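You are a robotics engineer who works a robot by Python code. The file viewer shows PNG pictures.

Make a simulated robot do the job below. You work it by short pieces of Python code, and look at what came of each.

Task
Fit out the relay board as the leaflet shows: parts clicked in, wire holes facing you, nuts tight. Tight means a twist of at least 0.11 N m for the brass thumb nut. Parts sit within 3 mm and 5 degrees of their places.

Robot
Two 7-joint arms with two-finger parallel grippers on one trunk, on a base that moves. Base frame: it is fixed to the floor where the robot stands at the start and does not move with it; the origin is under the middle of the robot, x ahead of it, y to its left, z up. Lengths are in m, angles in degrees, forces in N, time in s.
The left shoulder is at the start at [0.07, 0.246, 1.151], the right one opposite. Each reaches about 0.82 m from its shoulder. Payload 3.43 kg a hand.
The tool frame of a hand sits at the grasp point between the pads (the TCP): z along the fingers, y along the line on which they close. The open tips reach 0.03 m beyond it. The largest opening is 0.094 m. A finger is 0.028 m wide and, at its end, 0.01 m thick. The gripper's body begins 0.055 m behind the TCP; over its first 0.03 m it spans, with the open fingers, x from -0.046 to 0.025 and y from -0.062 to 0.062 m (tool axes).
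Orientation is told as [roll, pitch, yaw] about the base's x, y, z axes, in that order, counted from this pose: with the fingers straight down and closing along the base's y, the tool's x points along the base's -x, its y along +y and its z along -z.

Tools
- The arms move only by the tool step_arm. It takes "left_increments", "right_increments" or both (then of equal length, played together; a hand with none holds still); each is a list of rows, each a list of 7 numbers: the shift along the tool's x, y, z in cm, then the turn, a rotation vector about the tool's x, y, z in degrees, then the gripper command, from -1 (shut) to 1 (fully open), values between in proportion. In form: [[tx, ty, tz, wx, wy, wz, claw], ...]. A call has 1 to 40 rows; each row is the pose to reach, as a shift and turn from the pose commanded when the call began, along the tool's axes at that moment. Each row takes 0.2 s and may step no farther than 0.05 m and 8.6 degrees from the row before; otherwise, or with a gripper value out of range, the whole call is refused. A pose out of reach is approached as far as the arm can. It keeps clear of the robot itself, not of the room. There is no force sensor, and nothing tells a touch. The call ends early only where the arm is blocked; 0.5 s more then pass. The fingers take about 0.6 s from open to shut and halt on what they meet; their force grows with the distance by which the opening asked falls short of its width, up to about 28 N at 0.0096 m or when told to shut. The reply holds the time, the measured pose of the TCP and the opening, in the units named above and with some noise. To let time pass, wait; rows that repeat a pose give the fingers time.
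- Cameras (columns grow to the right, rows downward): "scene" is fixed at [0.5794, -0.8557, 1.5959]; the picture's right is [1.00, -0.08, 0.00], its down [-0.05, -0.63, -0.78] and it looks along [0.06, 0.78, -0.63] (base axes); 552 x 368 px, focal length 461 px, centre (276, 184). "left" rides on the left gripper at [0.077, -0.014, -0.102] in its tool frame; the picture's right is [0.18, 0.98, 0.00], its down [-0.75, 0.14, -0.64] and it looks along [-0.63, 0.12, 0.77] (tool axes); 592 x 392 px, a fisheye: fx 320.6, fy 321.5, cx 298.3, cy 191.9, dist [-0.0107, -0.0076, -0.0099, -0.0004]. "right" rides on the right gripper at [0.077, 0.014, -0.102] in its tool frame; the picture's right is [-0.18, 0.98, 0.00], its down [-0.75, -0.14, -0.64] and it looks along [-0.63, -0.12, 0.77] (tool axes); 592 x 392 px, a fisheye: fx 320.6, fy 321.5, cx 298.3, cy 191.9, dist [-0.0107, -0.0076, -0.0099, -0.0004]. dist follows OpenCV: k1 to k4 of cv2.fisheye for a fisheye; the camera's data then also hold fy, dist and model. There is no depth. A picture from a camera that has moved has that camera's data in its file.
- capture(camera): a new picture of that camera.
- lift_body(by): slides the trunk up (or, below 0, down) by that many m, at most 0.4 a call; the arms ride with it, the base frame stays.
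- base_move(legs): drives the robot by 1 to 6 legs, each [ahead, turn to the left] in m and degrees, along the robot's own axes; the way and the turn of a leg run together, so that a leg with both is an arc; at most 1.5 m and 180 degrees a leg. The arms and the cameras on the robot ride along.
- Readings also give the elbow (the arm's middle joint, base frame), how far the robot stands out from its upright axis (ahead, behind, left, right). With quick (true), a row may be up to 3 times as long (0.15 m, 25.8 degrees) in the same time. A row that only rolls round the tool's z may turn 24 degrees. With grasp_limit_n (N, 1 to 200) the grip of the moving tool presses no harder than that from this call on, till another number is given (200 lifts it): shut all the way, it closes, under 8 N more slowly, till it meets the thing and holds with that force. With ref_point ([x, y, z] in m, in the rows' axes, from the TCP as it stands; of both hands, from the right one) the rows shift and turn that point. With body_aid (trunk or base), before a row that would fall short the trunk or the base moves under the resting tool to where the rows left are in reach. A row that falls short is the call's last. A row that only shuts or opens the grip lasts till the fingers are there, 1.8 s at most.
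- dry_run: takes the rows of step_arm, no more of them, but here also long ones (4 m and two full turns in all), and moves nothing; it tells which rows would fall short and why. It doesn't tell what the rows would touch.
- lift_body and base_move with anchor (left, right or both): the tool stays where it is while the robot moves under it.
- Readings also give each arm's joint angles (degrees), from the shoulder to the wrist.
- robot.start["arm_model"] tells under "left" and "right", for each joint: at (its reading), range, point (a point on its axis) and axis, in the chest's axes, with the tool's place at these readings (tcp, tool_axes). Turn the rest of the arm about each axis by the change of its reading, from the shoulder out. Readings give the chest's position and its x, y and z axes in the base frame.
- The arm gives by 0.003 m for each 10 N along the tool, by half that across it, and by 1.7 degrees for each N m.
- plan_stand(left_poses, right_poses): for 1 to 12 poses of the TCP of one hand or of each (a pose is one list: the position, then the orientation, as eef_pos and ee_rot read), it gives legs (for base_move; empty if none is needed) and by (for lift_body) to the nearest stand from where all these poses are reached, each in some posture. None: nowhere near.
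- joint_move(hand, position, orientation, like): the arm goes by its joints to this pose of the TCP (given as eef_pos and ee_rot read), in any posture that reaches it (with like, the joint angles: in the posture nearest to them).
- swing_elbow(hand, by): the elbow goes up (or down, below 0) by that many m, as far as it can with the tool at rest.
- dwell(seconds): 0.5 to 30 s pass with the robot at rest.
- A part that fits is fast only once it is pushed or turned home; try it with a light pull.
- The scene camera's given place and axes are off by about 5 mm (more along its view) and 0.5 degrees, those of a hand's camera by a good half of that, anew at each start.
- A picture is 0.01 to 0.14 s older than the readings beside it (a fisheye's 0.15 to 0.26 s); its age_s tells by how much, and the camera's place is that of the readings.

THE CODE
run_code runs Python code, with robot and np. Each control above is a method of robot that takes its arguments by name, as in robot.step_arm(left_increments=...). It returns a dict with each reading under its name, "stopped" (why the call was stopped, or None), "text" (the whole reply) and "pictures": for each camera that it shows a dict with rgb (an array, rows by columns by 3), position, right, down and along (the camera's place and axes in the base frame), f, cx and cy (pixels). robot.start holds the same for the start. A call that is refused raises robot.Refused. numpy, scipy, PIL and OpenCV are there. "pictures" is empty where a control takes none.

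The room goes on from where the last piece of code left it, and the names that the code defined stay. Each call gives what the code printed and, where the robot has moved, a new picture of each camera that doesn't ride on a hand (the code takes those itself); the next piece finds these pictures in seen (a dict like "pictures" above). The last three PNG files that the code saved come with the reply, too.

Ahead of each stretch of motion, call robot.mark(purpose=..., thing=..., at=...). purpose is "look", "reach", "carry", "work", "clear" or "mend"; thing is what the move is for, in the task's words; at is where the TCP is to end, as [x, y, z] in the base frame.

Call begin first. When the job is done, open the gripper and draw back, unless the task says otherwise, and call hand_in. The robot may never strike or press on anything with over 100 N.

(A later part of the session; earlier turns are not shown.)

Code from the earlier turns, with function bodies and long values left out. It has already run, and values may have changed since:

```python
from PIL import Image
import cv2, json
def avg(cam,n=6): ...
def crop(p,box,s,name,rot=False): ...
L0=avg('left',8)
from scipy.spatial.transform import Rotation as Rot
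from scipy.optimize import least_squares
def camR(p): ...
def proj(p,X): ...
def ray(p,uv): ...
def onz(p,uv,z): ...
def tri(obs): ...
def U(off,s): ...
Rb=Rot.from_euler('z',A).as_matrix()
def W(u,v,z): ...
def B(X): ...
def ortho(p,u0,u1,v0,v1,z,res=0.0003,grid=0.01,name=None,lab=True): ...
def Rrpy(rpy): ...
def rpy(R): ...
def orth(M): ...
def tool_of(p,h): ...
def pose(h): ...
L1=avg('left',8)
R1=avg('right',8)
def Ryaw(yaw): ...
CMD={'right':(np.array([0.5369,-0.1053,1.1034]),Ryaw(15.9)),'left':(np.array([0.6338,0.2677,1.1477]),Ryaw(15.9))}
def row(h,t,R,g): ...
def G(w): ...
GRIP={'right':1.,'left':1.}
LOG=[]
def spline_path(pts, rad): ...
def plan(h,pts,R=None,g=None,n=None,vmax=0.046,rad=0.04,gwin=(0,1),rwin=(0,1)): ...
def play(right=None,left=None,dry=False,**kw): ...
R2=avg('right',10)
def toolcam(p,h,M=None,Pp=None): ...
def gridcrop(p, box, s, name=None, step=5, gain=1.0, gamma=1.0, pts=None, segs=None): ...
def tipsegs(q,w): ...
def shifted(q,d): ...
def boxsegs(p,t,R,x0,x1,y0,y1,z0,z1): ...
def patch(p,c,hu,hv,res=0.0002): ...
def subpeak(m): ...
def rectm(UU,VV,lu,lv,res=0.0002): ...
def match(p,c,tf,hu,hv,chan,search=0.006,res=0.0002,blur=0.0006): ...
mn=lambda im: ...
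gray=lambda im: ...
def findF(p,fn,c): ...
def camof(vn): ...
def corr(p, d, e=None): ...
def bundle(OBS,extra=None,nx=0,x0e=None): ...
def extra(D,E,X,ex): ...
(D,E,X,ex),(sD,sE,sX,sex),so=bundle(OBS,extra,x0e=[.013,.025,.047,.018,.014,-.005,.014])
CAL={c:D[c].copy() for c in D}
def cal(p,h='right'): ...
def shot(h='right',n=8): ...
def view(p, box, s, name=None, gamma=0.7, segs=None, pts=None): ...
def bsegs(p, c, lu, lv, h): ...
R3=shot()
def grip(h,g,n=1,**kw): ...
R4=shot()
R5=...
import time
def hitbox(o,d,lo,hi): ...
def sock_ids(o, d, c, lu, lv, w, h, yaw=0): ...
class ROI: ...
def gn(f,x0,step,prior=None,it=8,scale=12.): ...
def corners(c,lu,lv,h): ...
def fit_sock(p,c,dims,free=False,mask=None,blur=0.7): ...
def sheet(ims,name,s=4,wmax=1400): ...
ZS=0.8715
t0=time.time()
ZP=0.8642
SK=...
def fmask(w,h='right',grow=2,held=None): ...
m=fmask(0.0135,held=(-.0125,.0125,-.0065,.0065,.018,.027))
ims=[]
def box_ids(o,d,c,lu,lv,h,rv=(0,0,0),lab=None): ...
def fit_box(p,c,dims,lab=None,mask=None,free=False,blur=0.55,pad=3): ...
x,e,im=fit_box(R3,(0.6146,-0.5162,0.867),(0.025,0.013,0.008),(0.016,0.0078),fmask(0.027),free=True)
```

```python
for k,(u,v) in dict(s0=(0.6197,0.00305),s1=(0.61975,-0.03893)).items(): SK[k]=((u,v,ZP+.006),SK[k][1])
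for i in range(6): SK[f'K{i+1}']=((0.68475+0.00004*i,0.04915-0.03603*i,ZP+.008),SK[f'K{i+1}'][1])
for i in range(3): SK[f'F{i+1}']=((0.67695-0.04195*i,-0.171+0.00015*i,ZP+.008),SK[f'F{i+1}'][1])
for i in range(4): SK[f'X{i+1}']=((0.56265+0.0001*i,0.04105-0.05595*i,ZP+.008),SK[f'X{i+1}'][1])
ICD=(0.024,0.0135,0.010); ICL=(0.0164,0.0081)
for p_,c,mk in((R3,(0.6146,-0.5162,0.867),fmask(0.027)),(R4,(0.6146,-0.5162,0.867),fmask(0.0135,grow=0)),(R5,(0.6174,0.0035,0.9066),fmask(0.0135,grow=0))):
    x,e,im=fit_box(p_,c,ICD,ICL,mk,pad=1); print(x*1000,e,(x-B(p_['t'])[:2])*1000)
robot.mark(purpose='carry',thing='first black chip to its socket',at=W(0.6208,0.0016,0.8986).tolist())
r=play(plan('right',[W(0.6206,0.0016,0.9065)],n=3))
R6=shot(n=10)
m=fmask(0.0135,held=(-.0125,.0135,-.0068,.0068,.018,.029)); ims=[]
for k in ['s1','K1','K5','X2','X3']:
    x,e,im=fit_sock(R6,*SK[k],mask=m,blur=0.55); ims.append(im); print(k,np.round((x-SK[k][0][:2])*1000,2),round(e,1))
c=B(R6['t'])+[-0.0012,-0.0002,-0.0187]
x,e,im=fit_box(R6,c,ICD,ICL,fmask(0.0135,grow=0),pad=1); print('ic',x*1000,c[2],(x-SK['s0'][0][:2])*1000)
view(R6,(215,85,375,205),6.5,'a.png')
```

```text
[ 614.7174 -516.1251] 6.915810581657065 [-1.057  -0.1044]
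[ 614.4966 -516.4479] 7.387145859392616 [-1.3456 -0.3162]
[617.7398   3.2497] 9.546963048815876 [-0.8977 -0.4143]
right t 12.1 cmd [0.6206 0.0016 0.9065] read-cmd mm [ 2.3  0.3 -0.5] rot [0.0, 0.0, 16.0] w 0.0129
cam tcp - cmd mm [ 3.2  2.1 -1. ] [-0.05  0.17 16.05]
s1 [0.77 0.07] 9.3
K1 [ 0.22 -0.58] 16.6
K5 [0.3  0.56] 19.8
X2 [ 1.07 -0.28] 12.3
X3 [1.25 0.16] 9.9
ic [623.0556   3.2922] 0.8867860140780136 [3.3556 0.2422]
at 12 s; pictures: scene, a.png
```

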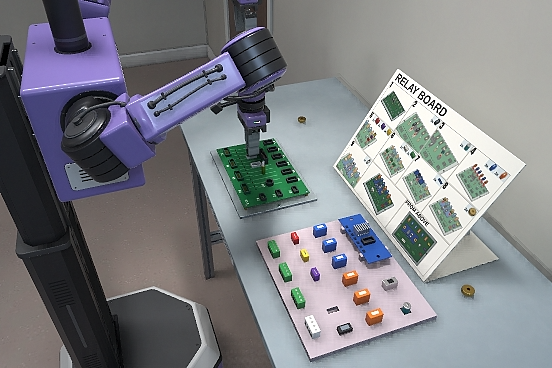

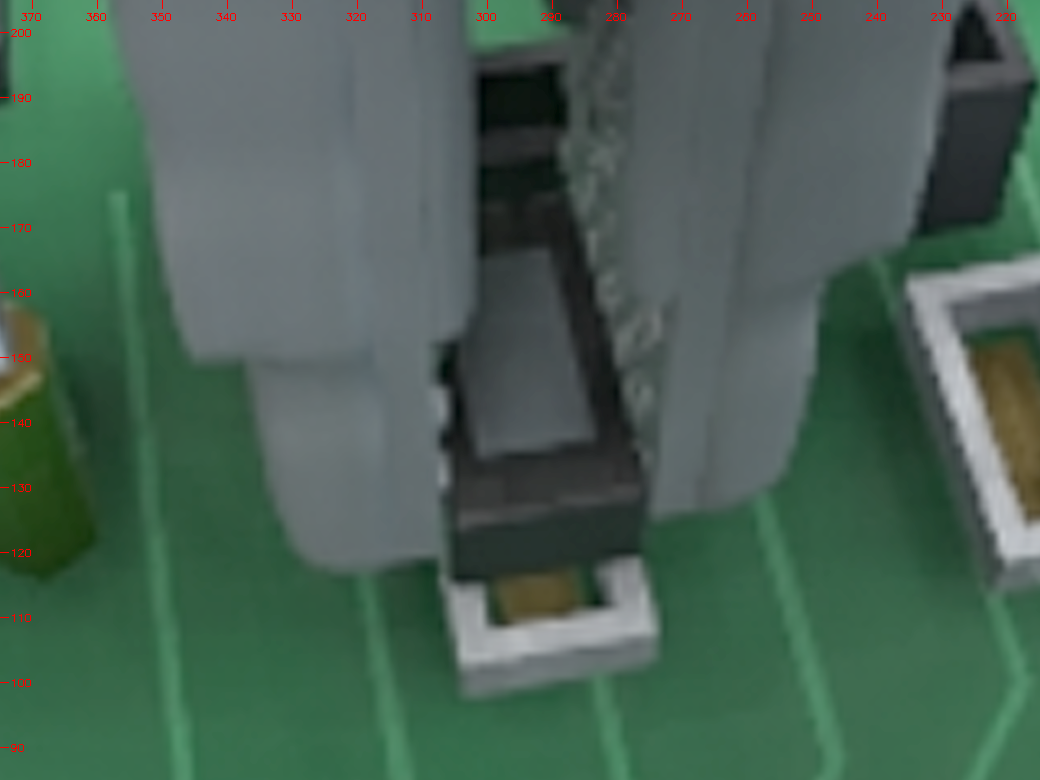

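```python
def moved(q,e):
    # camera q shifted by e[:3] (board axes) and turned by e[3:] about its own centre
    a=dict(q); Rr=Rb@Rot.from_rotvec(e[3:]).as_matrix()@Rb.T
    a['position']=q['position']+Rb@e[:3]
    for k in('right','down','along'): a[k]=Rr@q[k]
    if 't' in q: a['t']=a['position']+Rr@(q['t']-q['position']); a['R']=Rr@q['R']
    return a
def solve_pose(q,Xs,uvs,sig,verbose=True):
    Xs=np.array(Xs)@Rb.T; uvs=np.array(uvs); sig=np.array(sig)[:,None]
    f=lambda e: np.r_[((proj(moved(q,e),Xs)-uvs)/sig).ravel(),e/np.array([.003]*3+[.0015]*3)]
    so=least_squares(f,np.zeros(6),loss='cauchy',f_scale=1.5,x_scale=.001)
    r=(proj(moved(q,so.x),Xs)-uvs); 
    if verbose: print('loc n',len(Xs),'shift mm',np.round(so.x[:3]*1000,2),'deg',np.round(np.degrees(so.x[3:]),2),'med px',np.round(np.median(np.linalg.norm(r,axis=1)),2))
    return moved(q,so.x)
# flat patches of the PCB print, taken from picture R5
def prep(im):
    g=cv2.GaussianBlur(im.astype(np.float32).mean(-1),(0,0),1.0); return g-cv2.GaussianBlur(g,(0,0),12)
refim=ortho(R5,0.535,0.72,-0.2,0.08,ZP,res=0.0002,name='a.png')
```

```text
at 12 s; pictures: a.png
```

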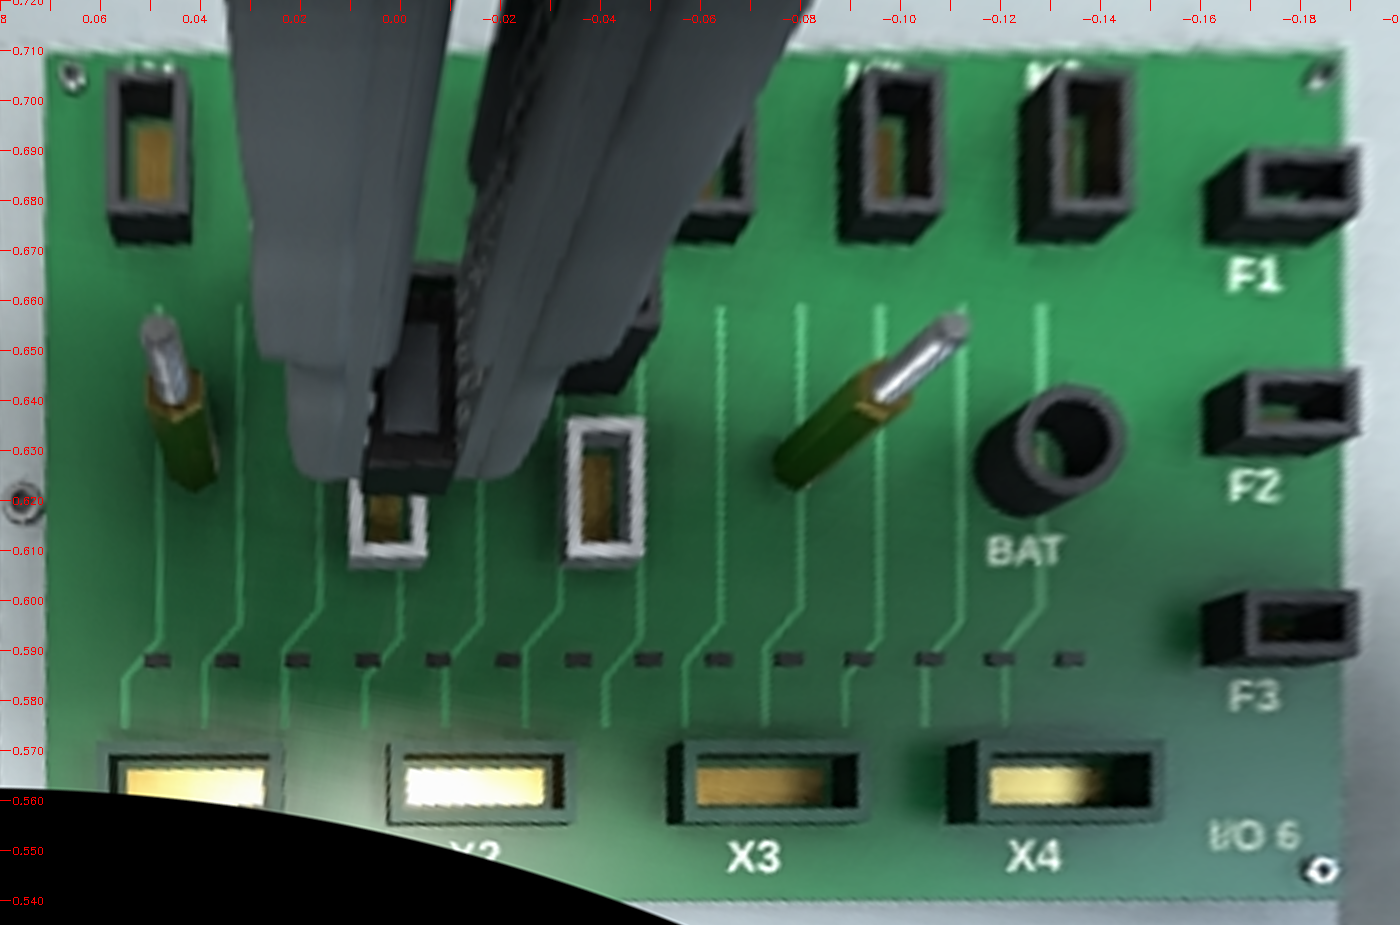

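```python
PAT=[((0.588,0.0485-0.01402*k,ZP+0.0005),0.0035,0.005,R5) for k in range(14)]
PAT+=[((u,v,ZP),0.004,0.007,R5) for u,v in[(0.549,-0.071),(0.549,-0.127),(0.553,-0.171),(0.581,-0.171),(0.623,-0.171),(0.665,-0.171),(0.610,-0.125)]]
PAT+=[((0.657,v,ZP),0.005,0.003,R5) for v in(-0.064,-0.080,-0.096,-0.128,0.032)]+[((0.7048,0.0655,ZP+.001),0.004,0.004,R5)]
def visible(q,pts,mask):
    uv=proj(q,np.asarray(pts)@Rb.T); i=np.round(uv).astype(int)
    ok=(i[:,0]>3)&(i[:,0]<588)&(i[:,1]>3)&(i[:,1]<388)&(np.hypot(uv[:,0]-298,uv[:,1]-192)<320)
    return np.where(ok,mask[i[:,1].clip(0,391),i[:,0].clip(0,591)],False)
def patch_match(q,c,hu,hv,ref,search=0.004,res=0.0002):
    g=lambda im: cv2.GaussianBlur(im.astype(np.float32).mean(-1),(0,0),1.5)
    T=g(patch(ref,c,hu,hv,res)[0]); I=g(patch(q,c,hu+search,hv+search,res)[0])
    y,x,sc=subpeak(cv2.matchTemplate(I,T,cv2.TM_CCOEFF_NORMED))
    return np.array([c[0]+search-y*res,c[1]+search-x*res,c[2]]),sc
FILLED=set()
def loc_board(q,mask,socks=None,verbose=True,nsock=5):
    for it in range(2):
        Xs=[];uvs=[];sg=[]
        for c,hu,hv,ref in PAT:
            if visible(q,corners(c,2*hu,2*hv,0),mask).all():
                Y,sc=patch_match(q,c,hu,hv,ref,search=0.004 if it==0 else 0.002)
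                if sc>0.85: Xs.append(c); uvs.append(proj(q,Rb@Y)); sg.append(0.25)
        if it==1 or len(Xs)<5:
            ks=socks if socks is not None else sorted([k for k in SK if k not in FILLED and visible(q,corners(SK[k][0],*SK[k][1][:2],0),mask).mean()>=0.75],key=lambda k:np.linalg.norm(np.array(SK[k][0])-B(q['t'])))[:nsock]
            for k in ks:
                x,e,_=fit_sock(q,*SK[k],mask=mask,blur=0.55); Xs.append(SK[k][0]); uvs.append(proj(q,W(x[0],x[1],SK[k][0][2]))); sg.append(0.2)
        if it==0: q0=q
        q=solve_pose(q0,Xs,uvs,sg,verbose and it==1)
    q['err']=B(q['t'])-B(q['cmd'][0])
    if verbose: print('true tcp',B(q['t']),'err mm',np.round(q['err']*1000,2),'rpy',np.round(rpy(q['R']),2))
    return q
R6b=shot(n=10); print(np.abs(R6b['rgb'].astype(float)-R6['rgb']).mean())
q6=loc_board(R6b,m)
c=B(q6['t'])+[-0.0012,-0.0002,-0.0187]
x,e,im=fit_box(q6,c,ICD,ICL,fmask(0.0135,grow=0),pad=1); print('ic',x*1000,c[2],(x-SK['s0'][0][:2])*1000)
view(q6,(215,85,375,205),6.5,'a.png',segs=bsegs(q6,(x[0],x[1],c[2]),*ICD)+bsegs(q6,SK['s0'][0],0.0266,0.0146,0.006))
```

```text
cam tcp - cmd mm [ 3.2  2.1 -1. ] [-0.05  0.17 16.05]
3.08677491266777
loc n 31 shift mm [-1.46  0.42  1.1 ] deg [ 0.   -0.03 -0.01] med px 0.1
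true tcp [0.6224 0.0041 0.9066] err mm [1.78 2.49 0.13] rpy [-0.04  0.14 16.04]
ic [621.6593   3.7077] 0.8879297597571921 [1.9593 0.6577]
at 12 s; pictures: a.png
```

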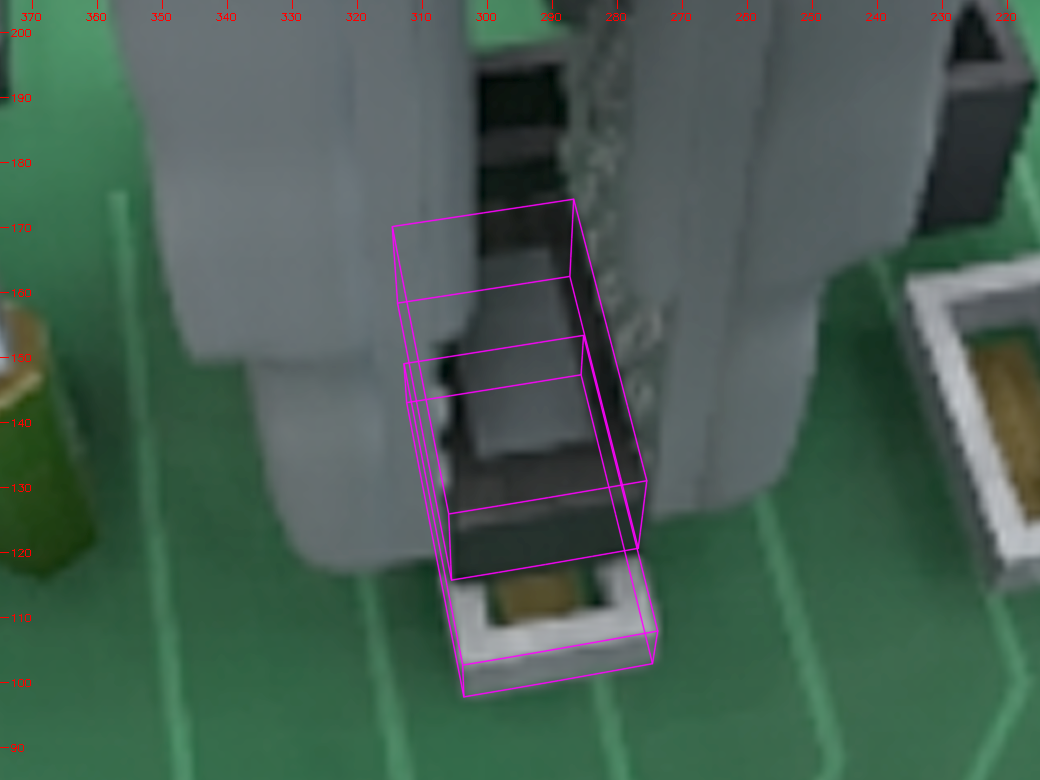

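```python
r=play(plan('right',[W(0.61885,0.0009,0.9055)],n=1))
R7=shot(n=10); q7=loc_board(R7,m)
c=B(q7['t'])+[-0.0012,-0.0002,-0.0187]
x,e,im=fit_box(q7,c,ICD,ICL,fmask(0.0135,grow=0),pad=1); print('ic',x*1000,c[2],(x-SK['s0'][0][:2])*1000)
view(q7,(215,85,375,205),6.5,'a.png')
for r_ in LOG: print(r_['right_joint angles'],r_['chest position'])
```

```text
right t 12.7 cmd [0.6189 0.0009 0.9055] read-cmd mm [1.8 1.3 0.6] rot [0.0, 0.1, 16.1] w 0.0129
cam tcp - cmd mm [ 1.5  1.8 -0.2] [ 0.05  0.1  16.06]
loc n 31 shift mm [ 0.56  0.7  -0.44] deg [-0.02 -0.02  0.02] med px 0.1
true tcp [0.621  0.0034 0.9049] err mm [ 2.11  2.49 -0.64] rpy [ 0.03  0.07 16.08]
ic [620.1504   3.0103] 0.8861574434979833 [ 0.4504 -0.0397]
[143.6, 97.9, 36.2, 109.1, -59.9, -111.6, 50.6] [0.205, 0.0281, 1.1507]
[141.1, 94.6, 29.2, 105.8, -66.1, -98.1, 43.5] [0.2049, 0.0281, 1.1507]
[141.1, 94.5, 29.1, 105.7, -66.1, -98.0, 43.4] [0.2049, 0.0281, 1.1507]
[117.6, 6.4, 58.4, 100.7, -44.8, -70.7, 98.9] [0.2046, 0.0285, 1.1505]
[115.7, 5.3, 56.7, 99.4, -46.8, -68.4, 98.0] [0.2048, 0.0284, 1.1505]
[115.9, 5.4, 56.6, 100.0, -47.0, -68.1, 98.3] [0.2048, 0.0285, 1.1505]
at 13 s; pictures: scene, a.png
```

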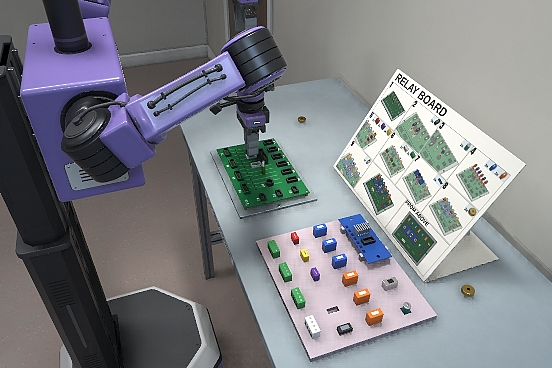

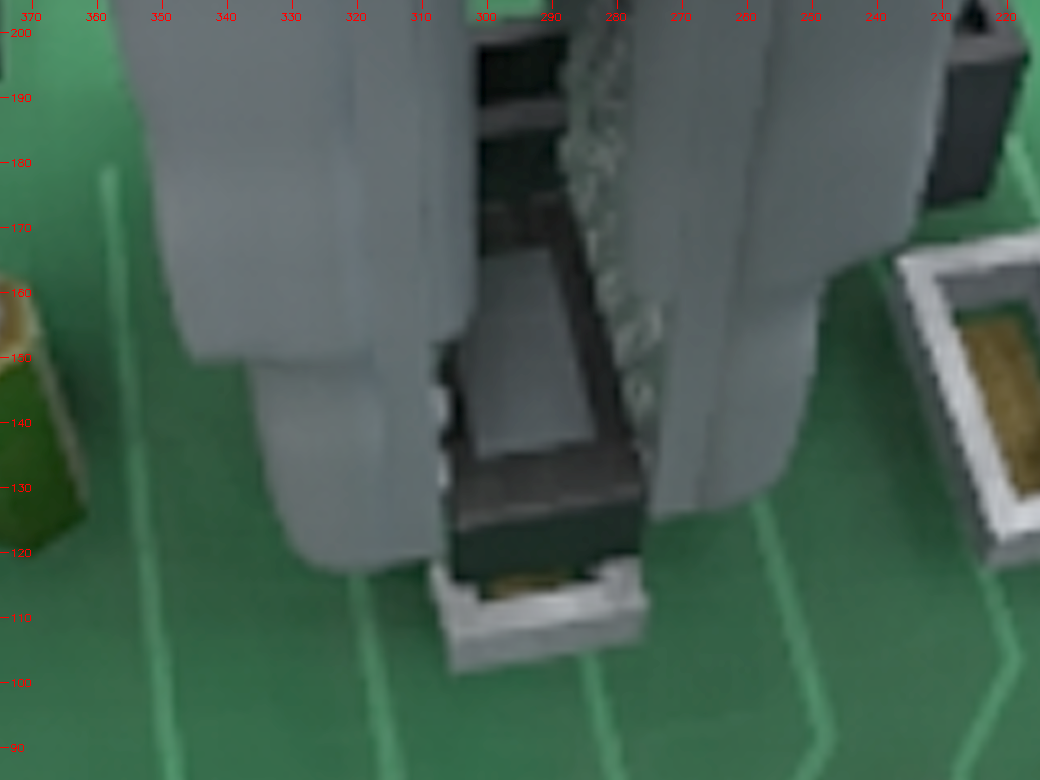

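```python
robot.mark(purpose='work',thing='first black chip: press home',at=W(0.6186,0.0009,0.898).tolist())
u,v=0.6186,0.0009
r=play([(W(u,v,z),Ryaw(16),-1) for z in (0.9025,0.8995,0.8965,0.8935)])
R8=shot(n=10); q8=loc_board(R8,m)
c=B(q8['t'])+[-0.0012,-0.0002,-0.0187]
x,e,im=fit_box(q8,c,ICD,ICL,fmask(0.0135,grow=0),pad=1); print('ic',x*1000,c[2],(x-SK['s0'][0][:2])*1000)
view(q8,(215,85,375,205),6.5,'a.png')
```

```text
right t 13.7 cmd [0.6186 0.0009 0.8935] read-cmd mm [1.7 2.  4.7] rot [0.2, -0.3, 16.0] w 0.0129
cam tcp - cmd mm [2.3 2.2 5.1] [ 0.28 -0.08 15.98]
loc n 31 shift mm [-0.69  0.21  1.56] deg [-0.06 -0.04  0.01] med px 0.08
true tcp [0.6203 0.0032 0.9003] err mm [1.66 2.35 6.76] rpy [ 0.21 -0.11 15.99]
ic [619.2866   2.964 ] 0.8815646176323227 [-0.4134 -0.086 ]
at 14 s; pictures: scene, a.png
```

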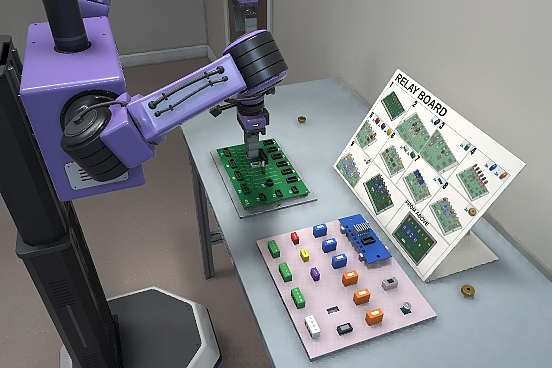

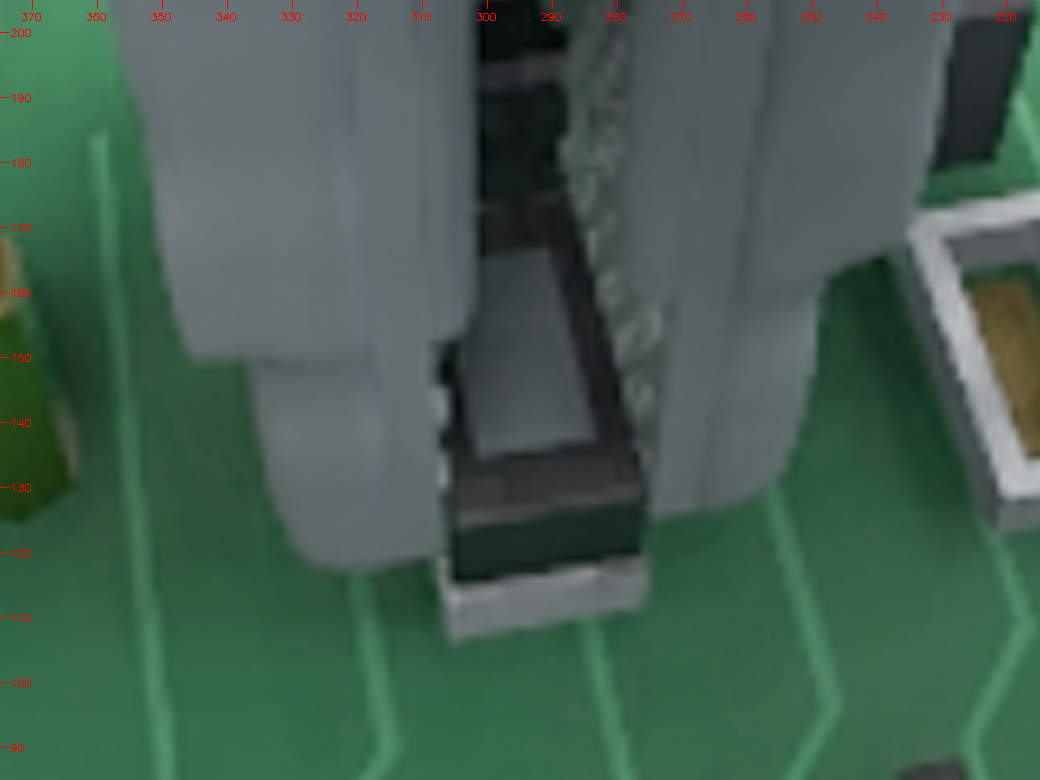

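```python
i1=view(q8,(265,98,320,142),12,gamma=0.55); i2=view(q7,(265,98,320,142),12,gamma=0.55); i3=view(R3,(265,98,320,142),12,gamma=0.55); i4=view(R6b,(265,98,320,142),12,gamma=0.55)
Image.fromarray(np.vstack([np.hstack([i1,i2]),np.hstack([i3,i4])])).save('a.png')
view(R3,(0,0,592,392),2,'b.png',gamma=1)
c2=corr(R2,CAL['right'],E['R2']); c1=corr(R1,CAL['right'],E['R1'])
ims=[]
for nm,c,dm,lab in [('rel1',X['rel1'],(0.028,0.014,0.025),(0.015,0.0065)),('rel2',X['rel2'],(0.028,0.014,0.025),(0.015,0.0065)),('rel4',X['rel4'],(0.028,0.014,0.025),(0.015,0.0065)),('ic0',X['ic0'],ICD,ICL),('pur',(0.615,-0.4355,0.875),(0.011,0.021,0.017),None),('yel',(0.615,-0.381,0.875),(0.011,0.021,0.017),None),('red',(0.615,-0.327,0.875),(0.011,0.021,0.017),None)]:
    x,e,im=fit_box(c2,c,dm,lab,fmask(0.036),free=True); ims.append(im); print(nm,np.round(x*1000,2),'bottom',c[2]-x[4],round(e,1))
sheet(ims,'c.png')
```

```text
rel1 [ 674.45 -372.4    26.7    14.21   24.92   14.35    6.32] bottom 0.8579519337344442 13.1
rel2 [ 674.41 -420.46   26.55   14.28   24.76   14.52    6.21] bottom 0.8580806691446484 14.2
rel4 [ 674.32 -516.3    27.63   14.53   23.53   14.35    6.12] bottom 0.8589736701905822 9.9
ic0 [ 614.97 -516.4    24.52   13.67   10.93   16.26    8.19] bottom 0.8561037500941292 9.6
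pur [ 614.58 -433.39   10.95   23.3    16.99] bottom 0.8580110773685016 23.1
yel [ 614.47 -378.77   10.93   21.43   17.34] bottom 0.8576599057399281 15.9
red [ 614.58 -324.27   10.8    21.49   17.64] bottom 0.8573581144275172 16.6
at 14 s; pictures: a.png, b.png, c.png
```

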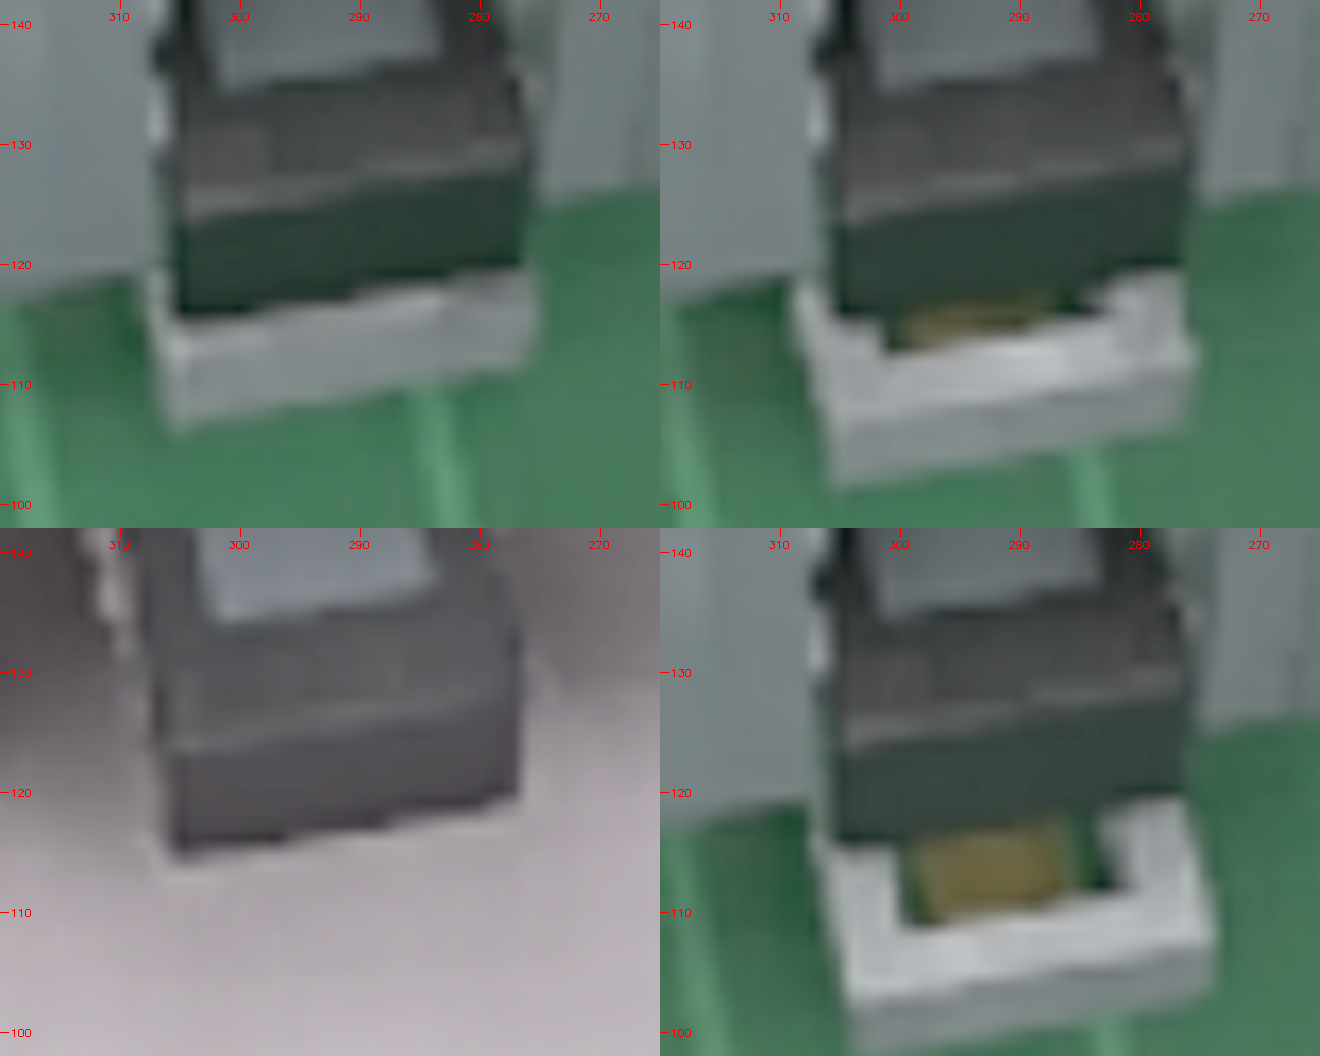

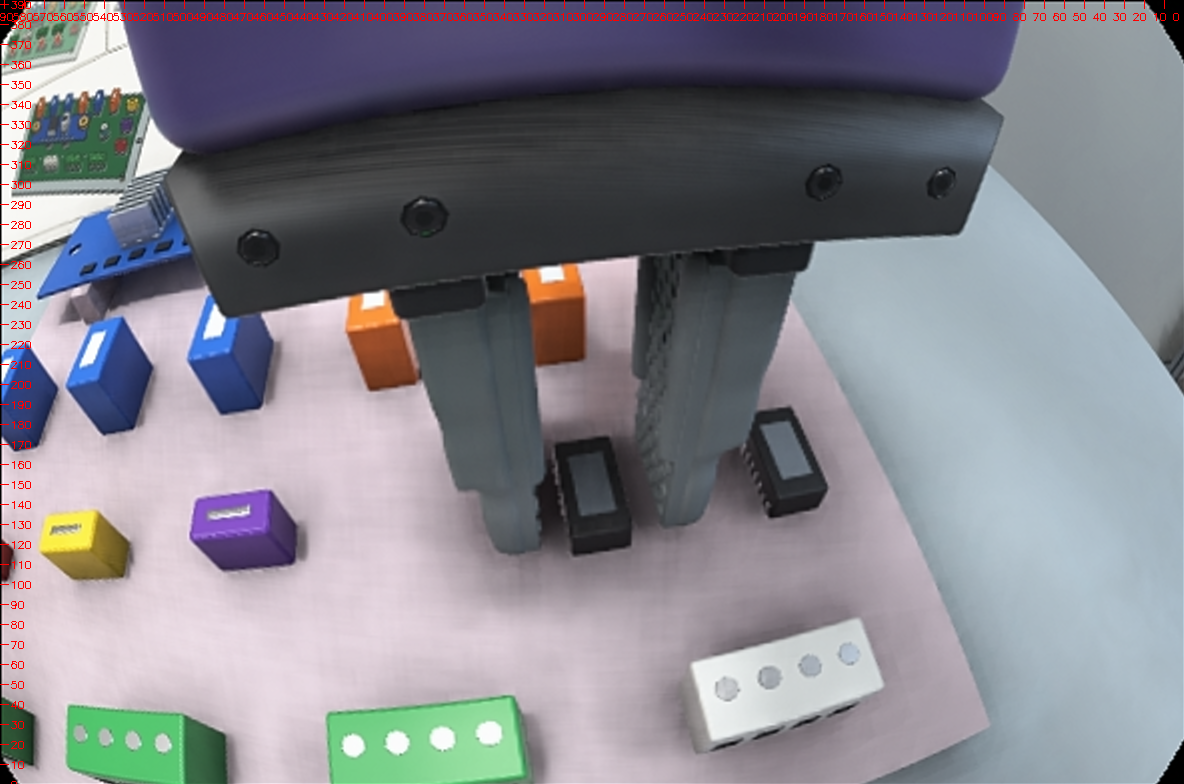

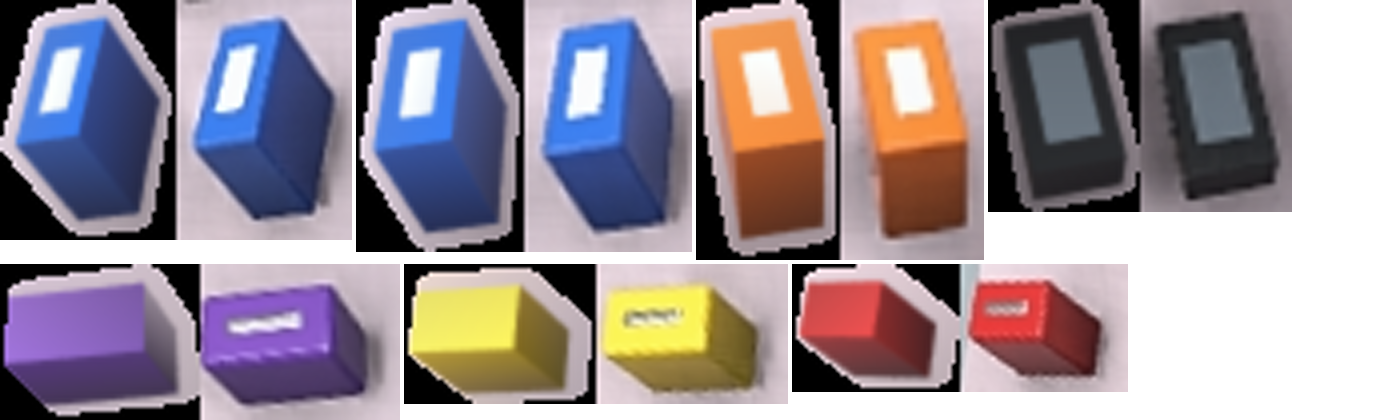

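```python
robot.mark(purpose='work',thing='first black chip: light pull',at=W(0.6186,0.0009,0.9025).tolist())
r=play([(W(u,v,z),Ryaw(16),-1) for z in (0.899,0.9025)])
R9=shot(n=10); q9=loc_board(R9,m)
c=B(q9['t'])+[-0.0012,-0.0002,-0.0187]
x,e,im=fit_box(q9,c,ICD,ICL,fmask(0.0135,grow=0),pad=1); print('ic',x*1000,c[2],(x-SK['s0'][0][:2])*1000)
i1=view(q8,(265,98,320,142),12,gamma=0.55); i2=view(q9,(265,98,320,142),12,gamma=0.55)
Image.fromarray(np.hstack([i1,i2])).save('a.png')
```

```text
right t 14.4 cmd [0.6186 0.0009 0.9025] read-cmd mm [ 1.8  2.  -4.3] rot [0.2, 0.0, 16.0] w 0.0129
cam tcp - cmd mm [ 2.2  1.6 -3.2] [ 0.23  0.08 15.98]
loc n 30 shift mm [-0.77  0.7  -1.3 ] deg [ 0.02 -0.16 -0.02] med px 0.1
true tcp [0.6203 0.0032 0.8983] err mm [ 1.68  2.3  -4.24] rpy [ 0.25 -0.08 15.96]
ic [619.3894   2.9235] 0.879555210379997 [-0.3106 -0.1265]
at 14 s; pictures: scene, a.png
```

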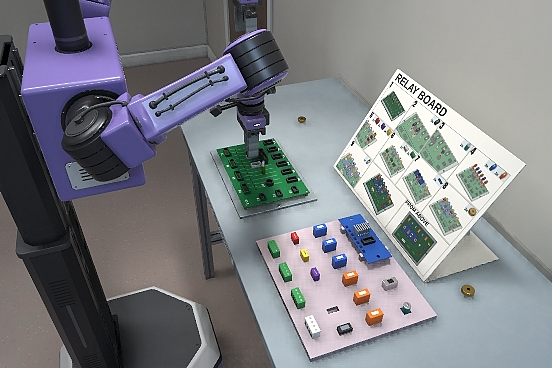

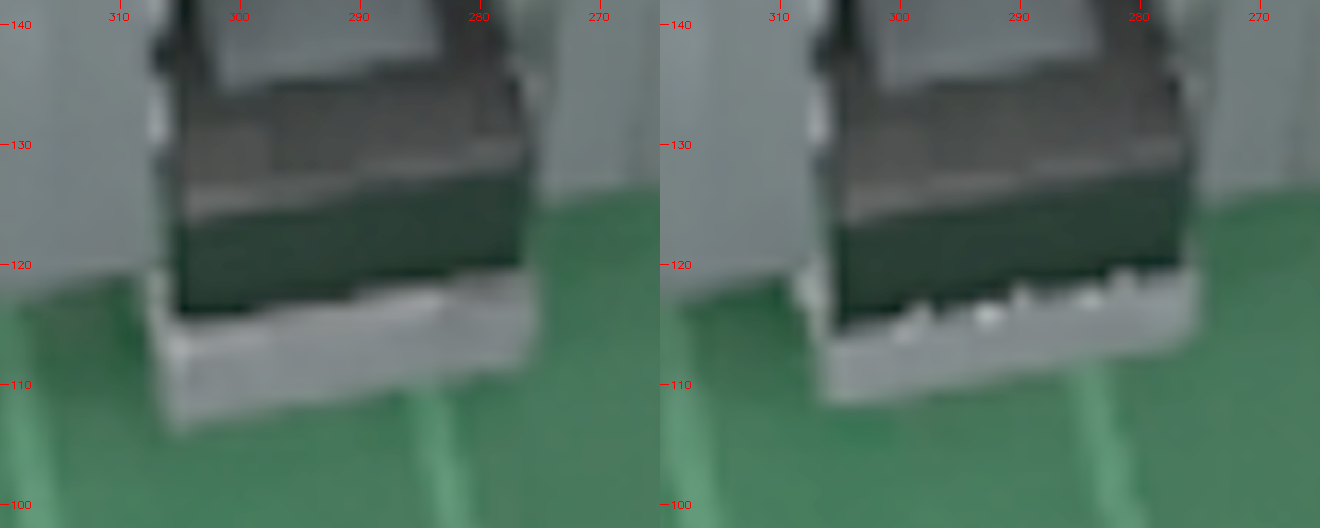

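```python
FILLED.add('s0')
ICD=(0.025,0.0135,0.009); ICL=(0.0163,0.0081); RELD=(0.027,0.0143,0.0248); RELL=(0.0144,0.0063); FUD=(0.011,0.0213,0.017)
TR={}
for i in range(6): TR[f'rel{i}']=np.array([0.6745,-0.3243-0.04805*i,0.8828])
TR['ic0']=np.array([0.6149,-0.5164,0.867]); TR['ic1']=np.array([0.6149,-0.5644,0.867])
for i in range(4): TR[f'te{i}']=np.array([0.5607,-0.3393-0.06805*i,0.876])
for i in range(3): TR[f'fu{i}']=np.array([0.6146,-0.3243-0.0543*i,0.875])
GONE={'ic0'}
TPAT=[]   # extra tray patches (c,hu,hv,ref,owner)
for i in range(3): TPAT.append((TR[f'fu{i}'],0.004,0.009,c2,f'fu{i}'))
def loc_tray(q,mask,verbose=True):
    q0=q
    for it in range(2):
        Xs=[];uvs=[];sg=[];nm=[]
        for fn,c in TR.items():
            if fn in GONE or fn[:2] not in('re','ic','te') or fn=='te3': continue
            hu,hv={'re':(.0105,.006),'ic':(.0104,.0054),'te':(.004,.0166)}[fn[:2]]
            if visible(q,corners(c,2*hu,2*hv,0),mask).all():
                Y,sc=findF(q,fn,c)
                if sc>0.85: Xs.append(c); uvs.append(proj(q,Rb@Y)); sg.append(0.25); nm.append(fn)
        for c,hu,hv,ref,own in TPAT:
            if own not in GONE and visible(q,corners(c,2*hu,2*hv,0),mask).all():
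                Y,sc=patch_match(q,c,hu,hv,ref,search=0.004 if it==0 else 0.002)
                if sc>0.8: Xs.append(c); uvs.append(proj(q,Rb@Y)); sg.append(0.3); nm.append(own)
        q=solve_pose(q0,Xs,uvs,sg,verbose and it==1)
    q['err']=B(q['t'])-B(q['cmd'][0])
    if verbose: print(nm,'true tcp',B(q['t']),'err mm',np.round(q['err']*1000,2),'rpy',np.round(rpy(q['R']),2))
    return q
q3=loc_tray(R3,fmask(0.0275)); print('ic0 in hand',(TR['ic0']-B(q3['t']))*1000)
def prof_fine(seq,n_extra=1):
    # soften the end: split the last step in two so that the hand is at rest in the next picture
    a,b=seq[-2],seq[-1]; return seq[:-1]+[(a[0]+(b[0]-a[0])*0.85,b[1],b[2]),b]
def release_and_go(w_open,target,g_end,zs=0.965,R=None,thing='',what='',h='right'):
    t,_=CMD[h]; b=B(t)
    robot.mark(purpose='clear',thing=what,at=W(b[0],b[1],zs).tolist())
    grip(h,G(w_open))
    robot.mark(purpose='reach',thing=thing,at=W(*target).tolist())
    seq=plan(h,[W(b[0],b[1],zs),W(target[0],target[1],zs),W(*target)],R,g_end,rad=0.045,gwin=(0.25,0.7),rwin=(0.12,0.85))
    return play(**{h:prof_fine(seq)})
r=release_and_go(0.022,TR['ic1']+[-0.0003,-0.001,0.0187+0.001],G(0.022),thing='second black chip on the tray',what='first black chip')
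R10=shot(); q10=loc_tray(R10,fmask(0.0275)); print('ic1 in hand',(TR['ic1']-B(q10['t']))*1000)
view(q10,(215,85,375,205),6.5,'a.png',segs=bsegs(q10,TR['ic1'],*ICD)); view(q10,(0,0,592,392),2,'b.png',gamma=1)
```

```text
loc n 4 shift mm [ 0.15 -0.26 -0.16] deg [ 0.   -0.02 -0.14] med px 0.21
['te1', 'te2', 'fu1', 'fu2'] true tcp [ 0.6159 -0.5165  0.8855] err mm [ 0.83  0.84 -1.58] rpy [-0.    0.16 15.95]
ic0 in hand [ -1.0285   0.0637 -18.522 ]
right t 15.1 cmd [0.6186 0.0009 0.9025] read-cmd mm [ 1.   1.2 -1.7] rot [0.2, 0.0, 16.0] w 0.022
right t 19.1 cmd [ 0.6146 -0.5654  0.8867] read-cmd mm [0.8 0.7 0.6] rot [0.2, 0.0, 16.0] w 0.022
cam tcp - cmd mm [0.6 1.4 0.6] [ 0.25  0.07 16.04]
loc n 3 shift mm [ 0.8  -0.34  2.05] deg [ 0.    0.   -0.02] med px 0.05
['rel2', 'te2', 'fu2'] true tcp [ 0.616  -0.5644  0.8894] err mm [1.39 1.04 2.69] rpy [ 0.25  0.07 16.02]
ic1 in hand [ -1.0915  -0.0411 -22.3925]
at 19 s; pictures: scene, a.png, b.png
```

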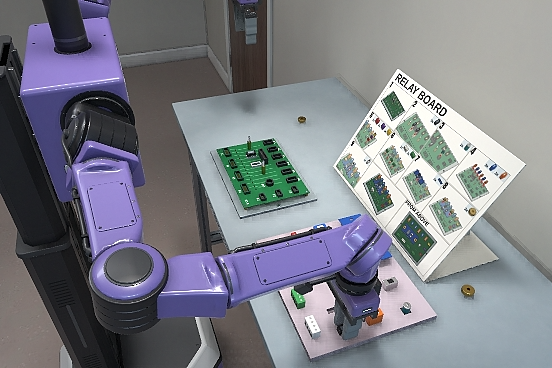

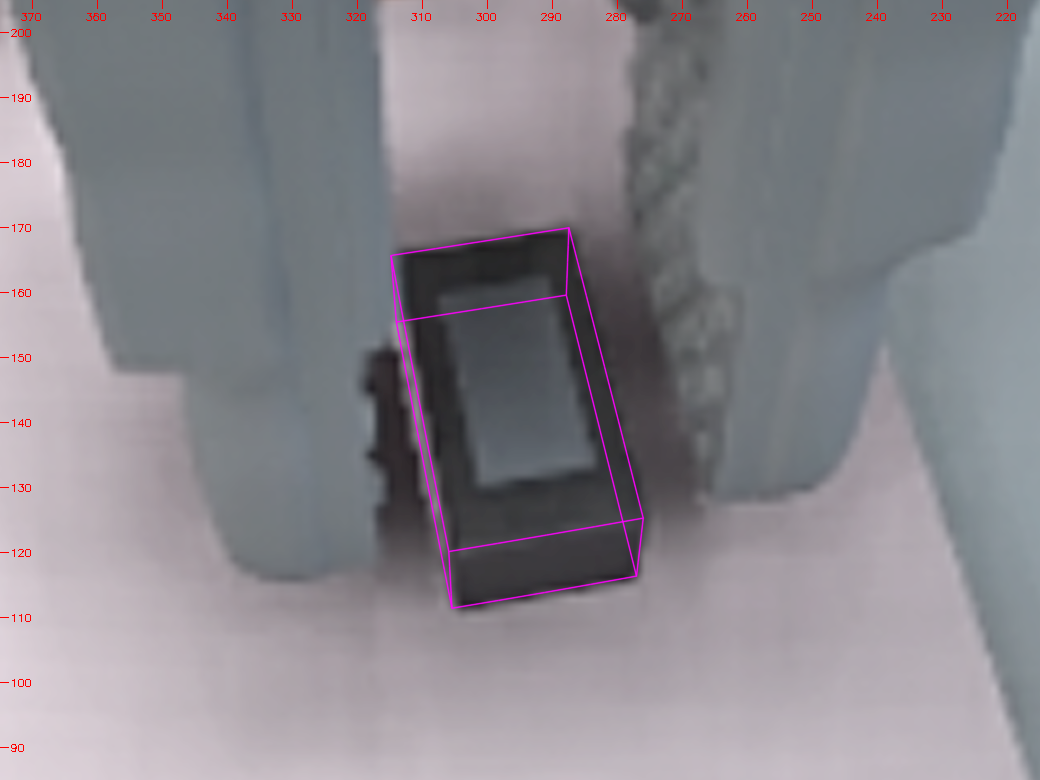

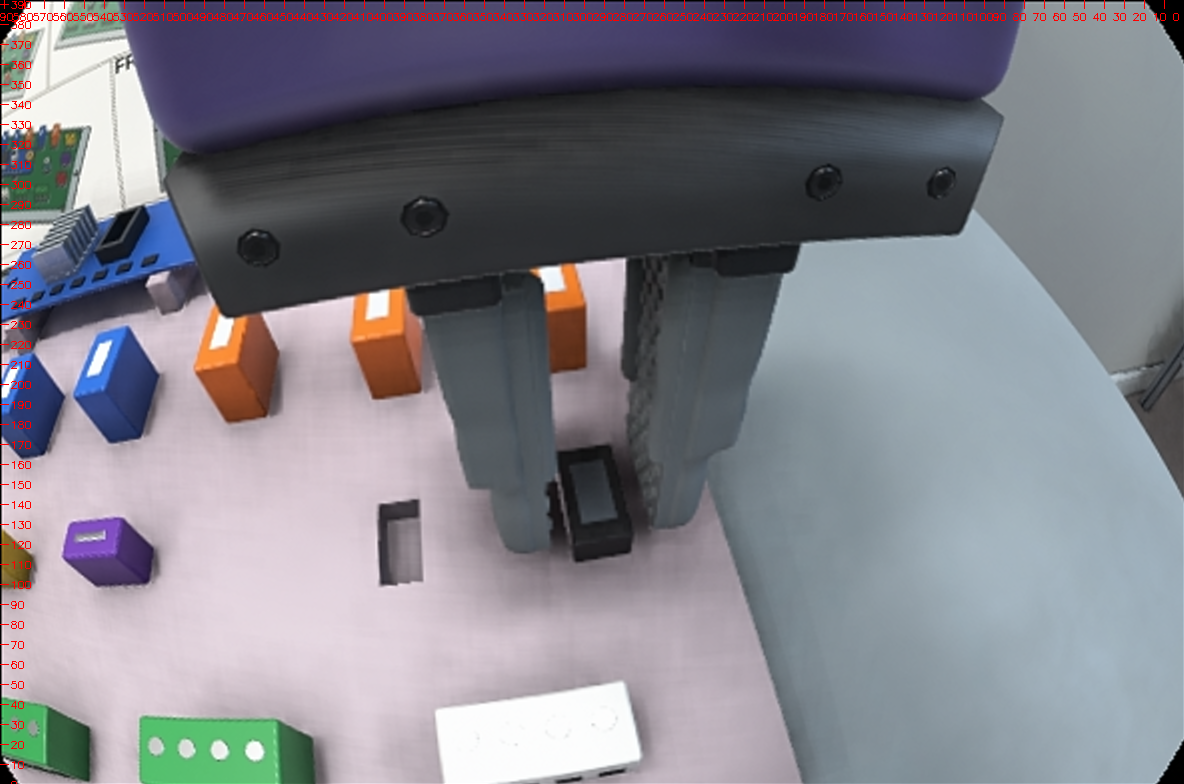

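```python
out=[]
for i in range(14):
    p=robot.capture(camera='right')['pictures']['right']; q=cal(p)
    Y,sc=findF(q,'ic1',TR['ic1']); Y2,_=findF(q,'te2',TR['te2']); Y3,_=findF(q,'rel2',TR['rel2'])
    out.append((p['age_s'],*((Y-TR['ic1'])[:2]*1000),*((Y2-TR['te2'])[:2]*1000),*((Y3-TR['rel2'])[:2]*1000)))
print(np.array(sorted(out)))
print(LOG[-1]['text'])
```

```text
[[ 0.23   -2.1856  0.2291 -1.1841 -0.9394 -3.298  -2.0156]
 [ 0.23   -2.1845  0.2224 -1.1836 -0.9386 -3.2927 -2.0138]
 [ 0.23   -2.1841  0.222  -1.1857 -0.9374 -3.2963 -2.0134]
 [ 0.23   -2.1837  0.2308 -1.1828 -0.9396 -3.2957 -2.0123]
 [ 0.23   -2.1823  0.2273 -1.1867 -0.9394 -3.2942 -2.0137]
 [ 0.23   -2.1815  0.2241 -1.1846 -0.9397 -3.2959 -2.0151]
 [ 0.23   -2.1814  0.2272 -1.183  -0.9377 -3.2983 -2.0137]
 [ 0.23   -2.1799  0.223  -1.1831 -0.9395 -3.2979 -2.0151]
 [ 0.23   -2.1795  0.2256 -1.1857 -0.9393 -3.2887 -2.0135]
 [ 0.23   -2.1794  0.2222 -1.1834 -0.939  -3.2971 -2.0143]
 [ 0.23   -2.1779  0.2246 -1.1848 -0.9574 -3.2975 -2.0222]
 [ 0.23   -2.1769  0.2219 -1.1829 -0.9379 -3.2935 -2.0138]
 [ 0.23   -2.1757  0.2231 -1.1839 -0.9526 -3.2982 -2.0213]
 [ 0.23   -2.1751  0.2214 -1.1831 -0.9506 -3.292  -2.0223]]
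time: 19.1
left_eef_pos: [0.5913, 0.4416, 1.1203]
left_ee_rot: [0.0, -0.1, 15.9]
left_gripper_width: 0.094
left_joint angles: [160.2, 36.3, 22.0, 99.9, -14.4, -91.2, 51.3]
left_elbow: [0.2635, 0.471, 1.3636]
right_eef_pos: [0.7472, -0.3732, 0.8873]
right_ee_rot: [0.2, 0.0, 16.0]
right_gripper_width: 0.022
right_joint angles: [145.9, 97.4, 27.3, 98.4, -65.6, -101.1, 36.2]
right_elbow: [0.4281, -0.4667, 1.1158]
right joints allow a turn about the tool's z of: [130.0, -210.0]
trunk travel left (down, up): [-0.731, 0.109]
robot x, y, heading: [0.2025, 0.0291, 16.0]
stands out: [0.547, 0.272, 0.486, 0.607]
chest position: [0.2039, 0.0282, 1.1506]
chest axes: [[0.9617, 0.2739, 0.0], [-0.2739, 0.9617, 0.0002], [0.0001, -0.0002, 1.0]]
at 19 s; pictures: none, as the robot has not moved
```

```python
def soft(seq,h='right'):
    a=seq[-2] if len(seq)>1 else (CMD[h][0],CMD[h][1],GRIP[h]); b=seq[-1]
    return seq[:-1]+[(a[0]+(b[0]-a[0])*0.9,b[1],b[2]),b,b]
def shift_close(d,h='right',g=-1,**kw):
    t,R=CMD[h]; t2=t+Rb@np.asarray(d)
    if np.linalg.norm(d)>0.0004: return play(**{h:[(t2,R,GRIP[h]),(t2,R,g)]},**kw)
    return grip(h,g,**kw)
r=shift_close([-0.0008,0,-0.0015])
R11=shot(n=4); q11=loc_tray(R11,fmask(0.018)); off=TR['ic1']-B(q11['t']); print('ic1 in hand',off*1000)
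ERRB=np.array([0.0017,0.0024,-0.0003])
def carry(target,zs=0.965,thing='',h='right',R=None,rad=0.045):
    b=B(CMD[h][0]); robot.mark(purpose='carry',thing=thing,at=W(*target).tolist())
    return play(**{h:soft(plan(h,[W(b[0],b[1],zs),W(target[0],target[1],zs),W(*target)],R,rad=rad,rwin=(0.12,0.85)),h)})
if 0.011<r['right_gripper_width']<0.015:
    tgt=np.array(SK['s1'][0])+[0,0,0.009+0.0075]-off-ERRB
    r=carry(tgt,thing='second black chip to its socket')
    R12=shot(n=4); m=fmask(0.0135,held=(-.0135,.0135,-.0068,.0068,.017,.030)); q12=loc_board(R12,m)
    c=B(q12['t'])+off
    x,e,im=fit_box(q12,c,ICD,ICL,fmask(0.0135,grow=0),pad=1); print('ic by offset',(c-SK['s1'][0])*1000,'by fit',(x-SK['s1'][0][:2])*1000)
    view(q12,(215,85,395,205),6,'a.png',segs=bsegs(q12,c,*ICD))
```

```text
right t 19.7 cmd [ 0.6138 -0.5654  0.8852] read-cmd mm [0.2 0.4 0.7] rot [0.2, 0.0, 16.0] w 0.0129
cam tcp - cmd mm [0.8 1.1 0.8] [ 0.23  0.07 16.12]
loc n 2 shift mm [ 0.49 -0.14  0.24] deg [-0.    0.   -0.02] med px 0.11
['te2', 'fu2'] true tcp [ 0.6151 -0.5644  0.8862] err mm [1.28 0.95 0.99] rpy [ 0.23  0.07 16.09]
ic1 in hand [ -0.18     0.05   -19.1894]
right t 23.6 cmd [ 0.6182 -0.0414  0.9062] read-cmd mm [-0.8  2.7 -0.3] rot [0.1, 0.0, 15.9] w 0.0129
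cam tcp - cmd mm [-1.1  2.5 -0.7] [ 0.12  0.02 15.87]
loc n 27 shift mm [-0.58 -0.66  0.37] deg [-0.05 -0.02  0.07] med px 0.11
true tcp [ 0.6165 -0.0396  0.9058] err mm [-1.69  1.82 -0.34] rpy [ 0.07  0.   15.94]
ic by offset [-3.3862 -0.5783 16.4571] by fit [-3.5429 -0.9777]
at 24 s; pictures: scene, a.png
```

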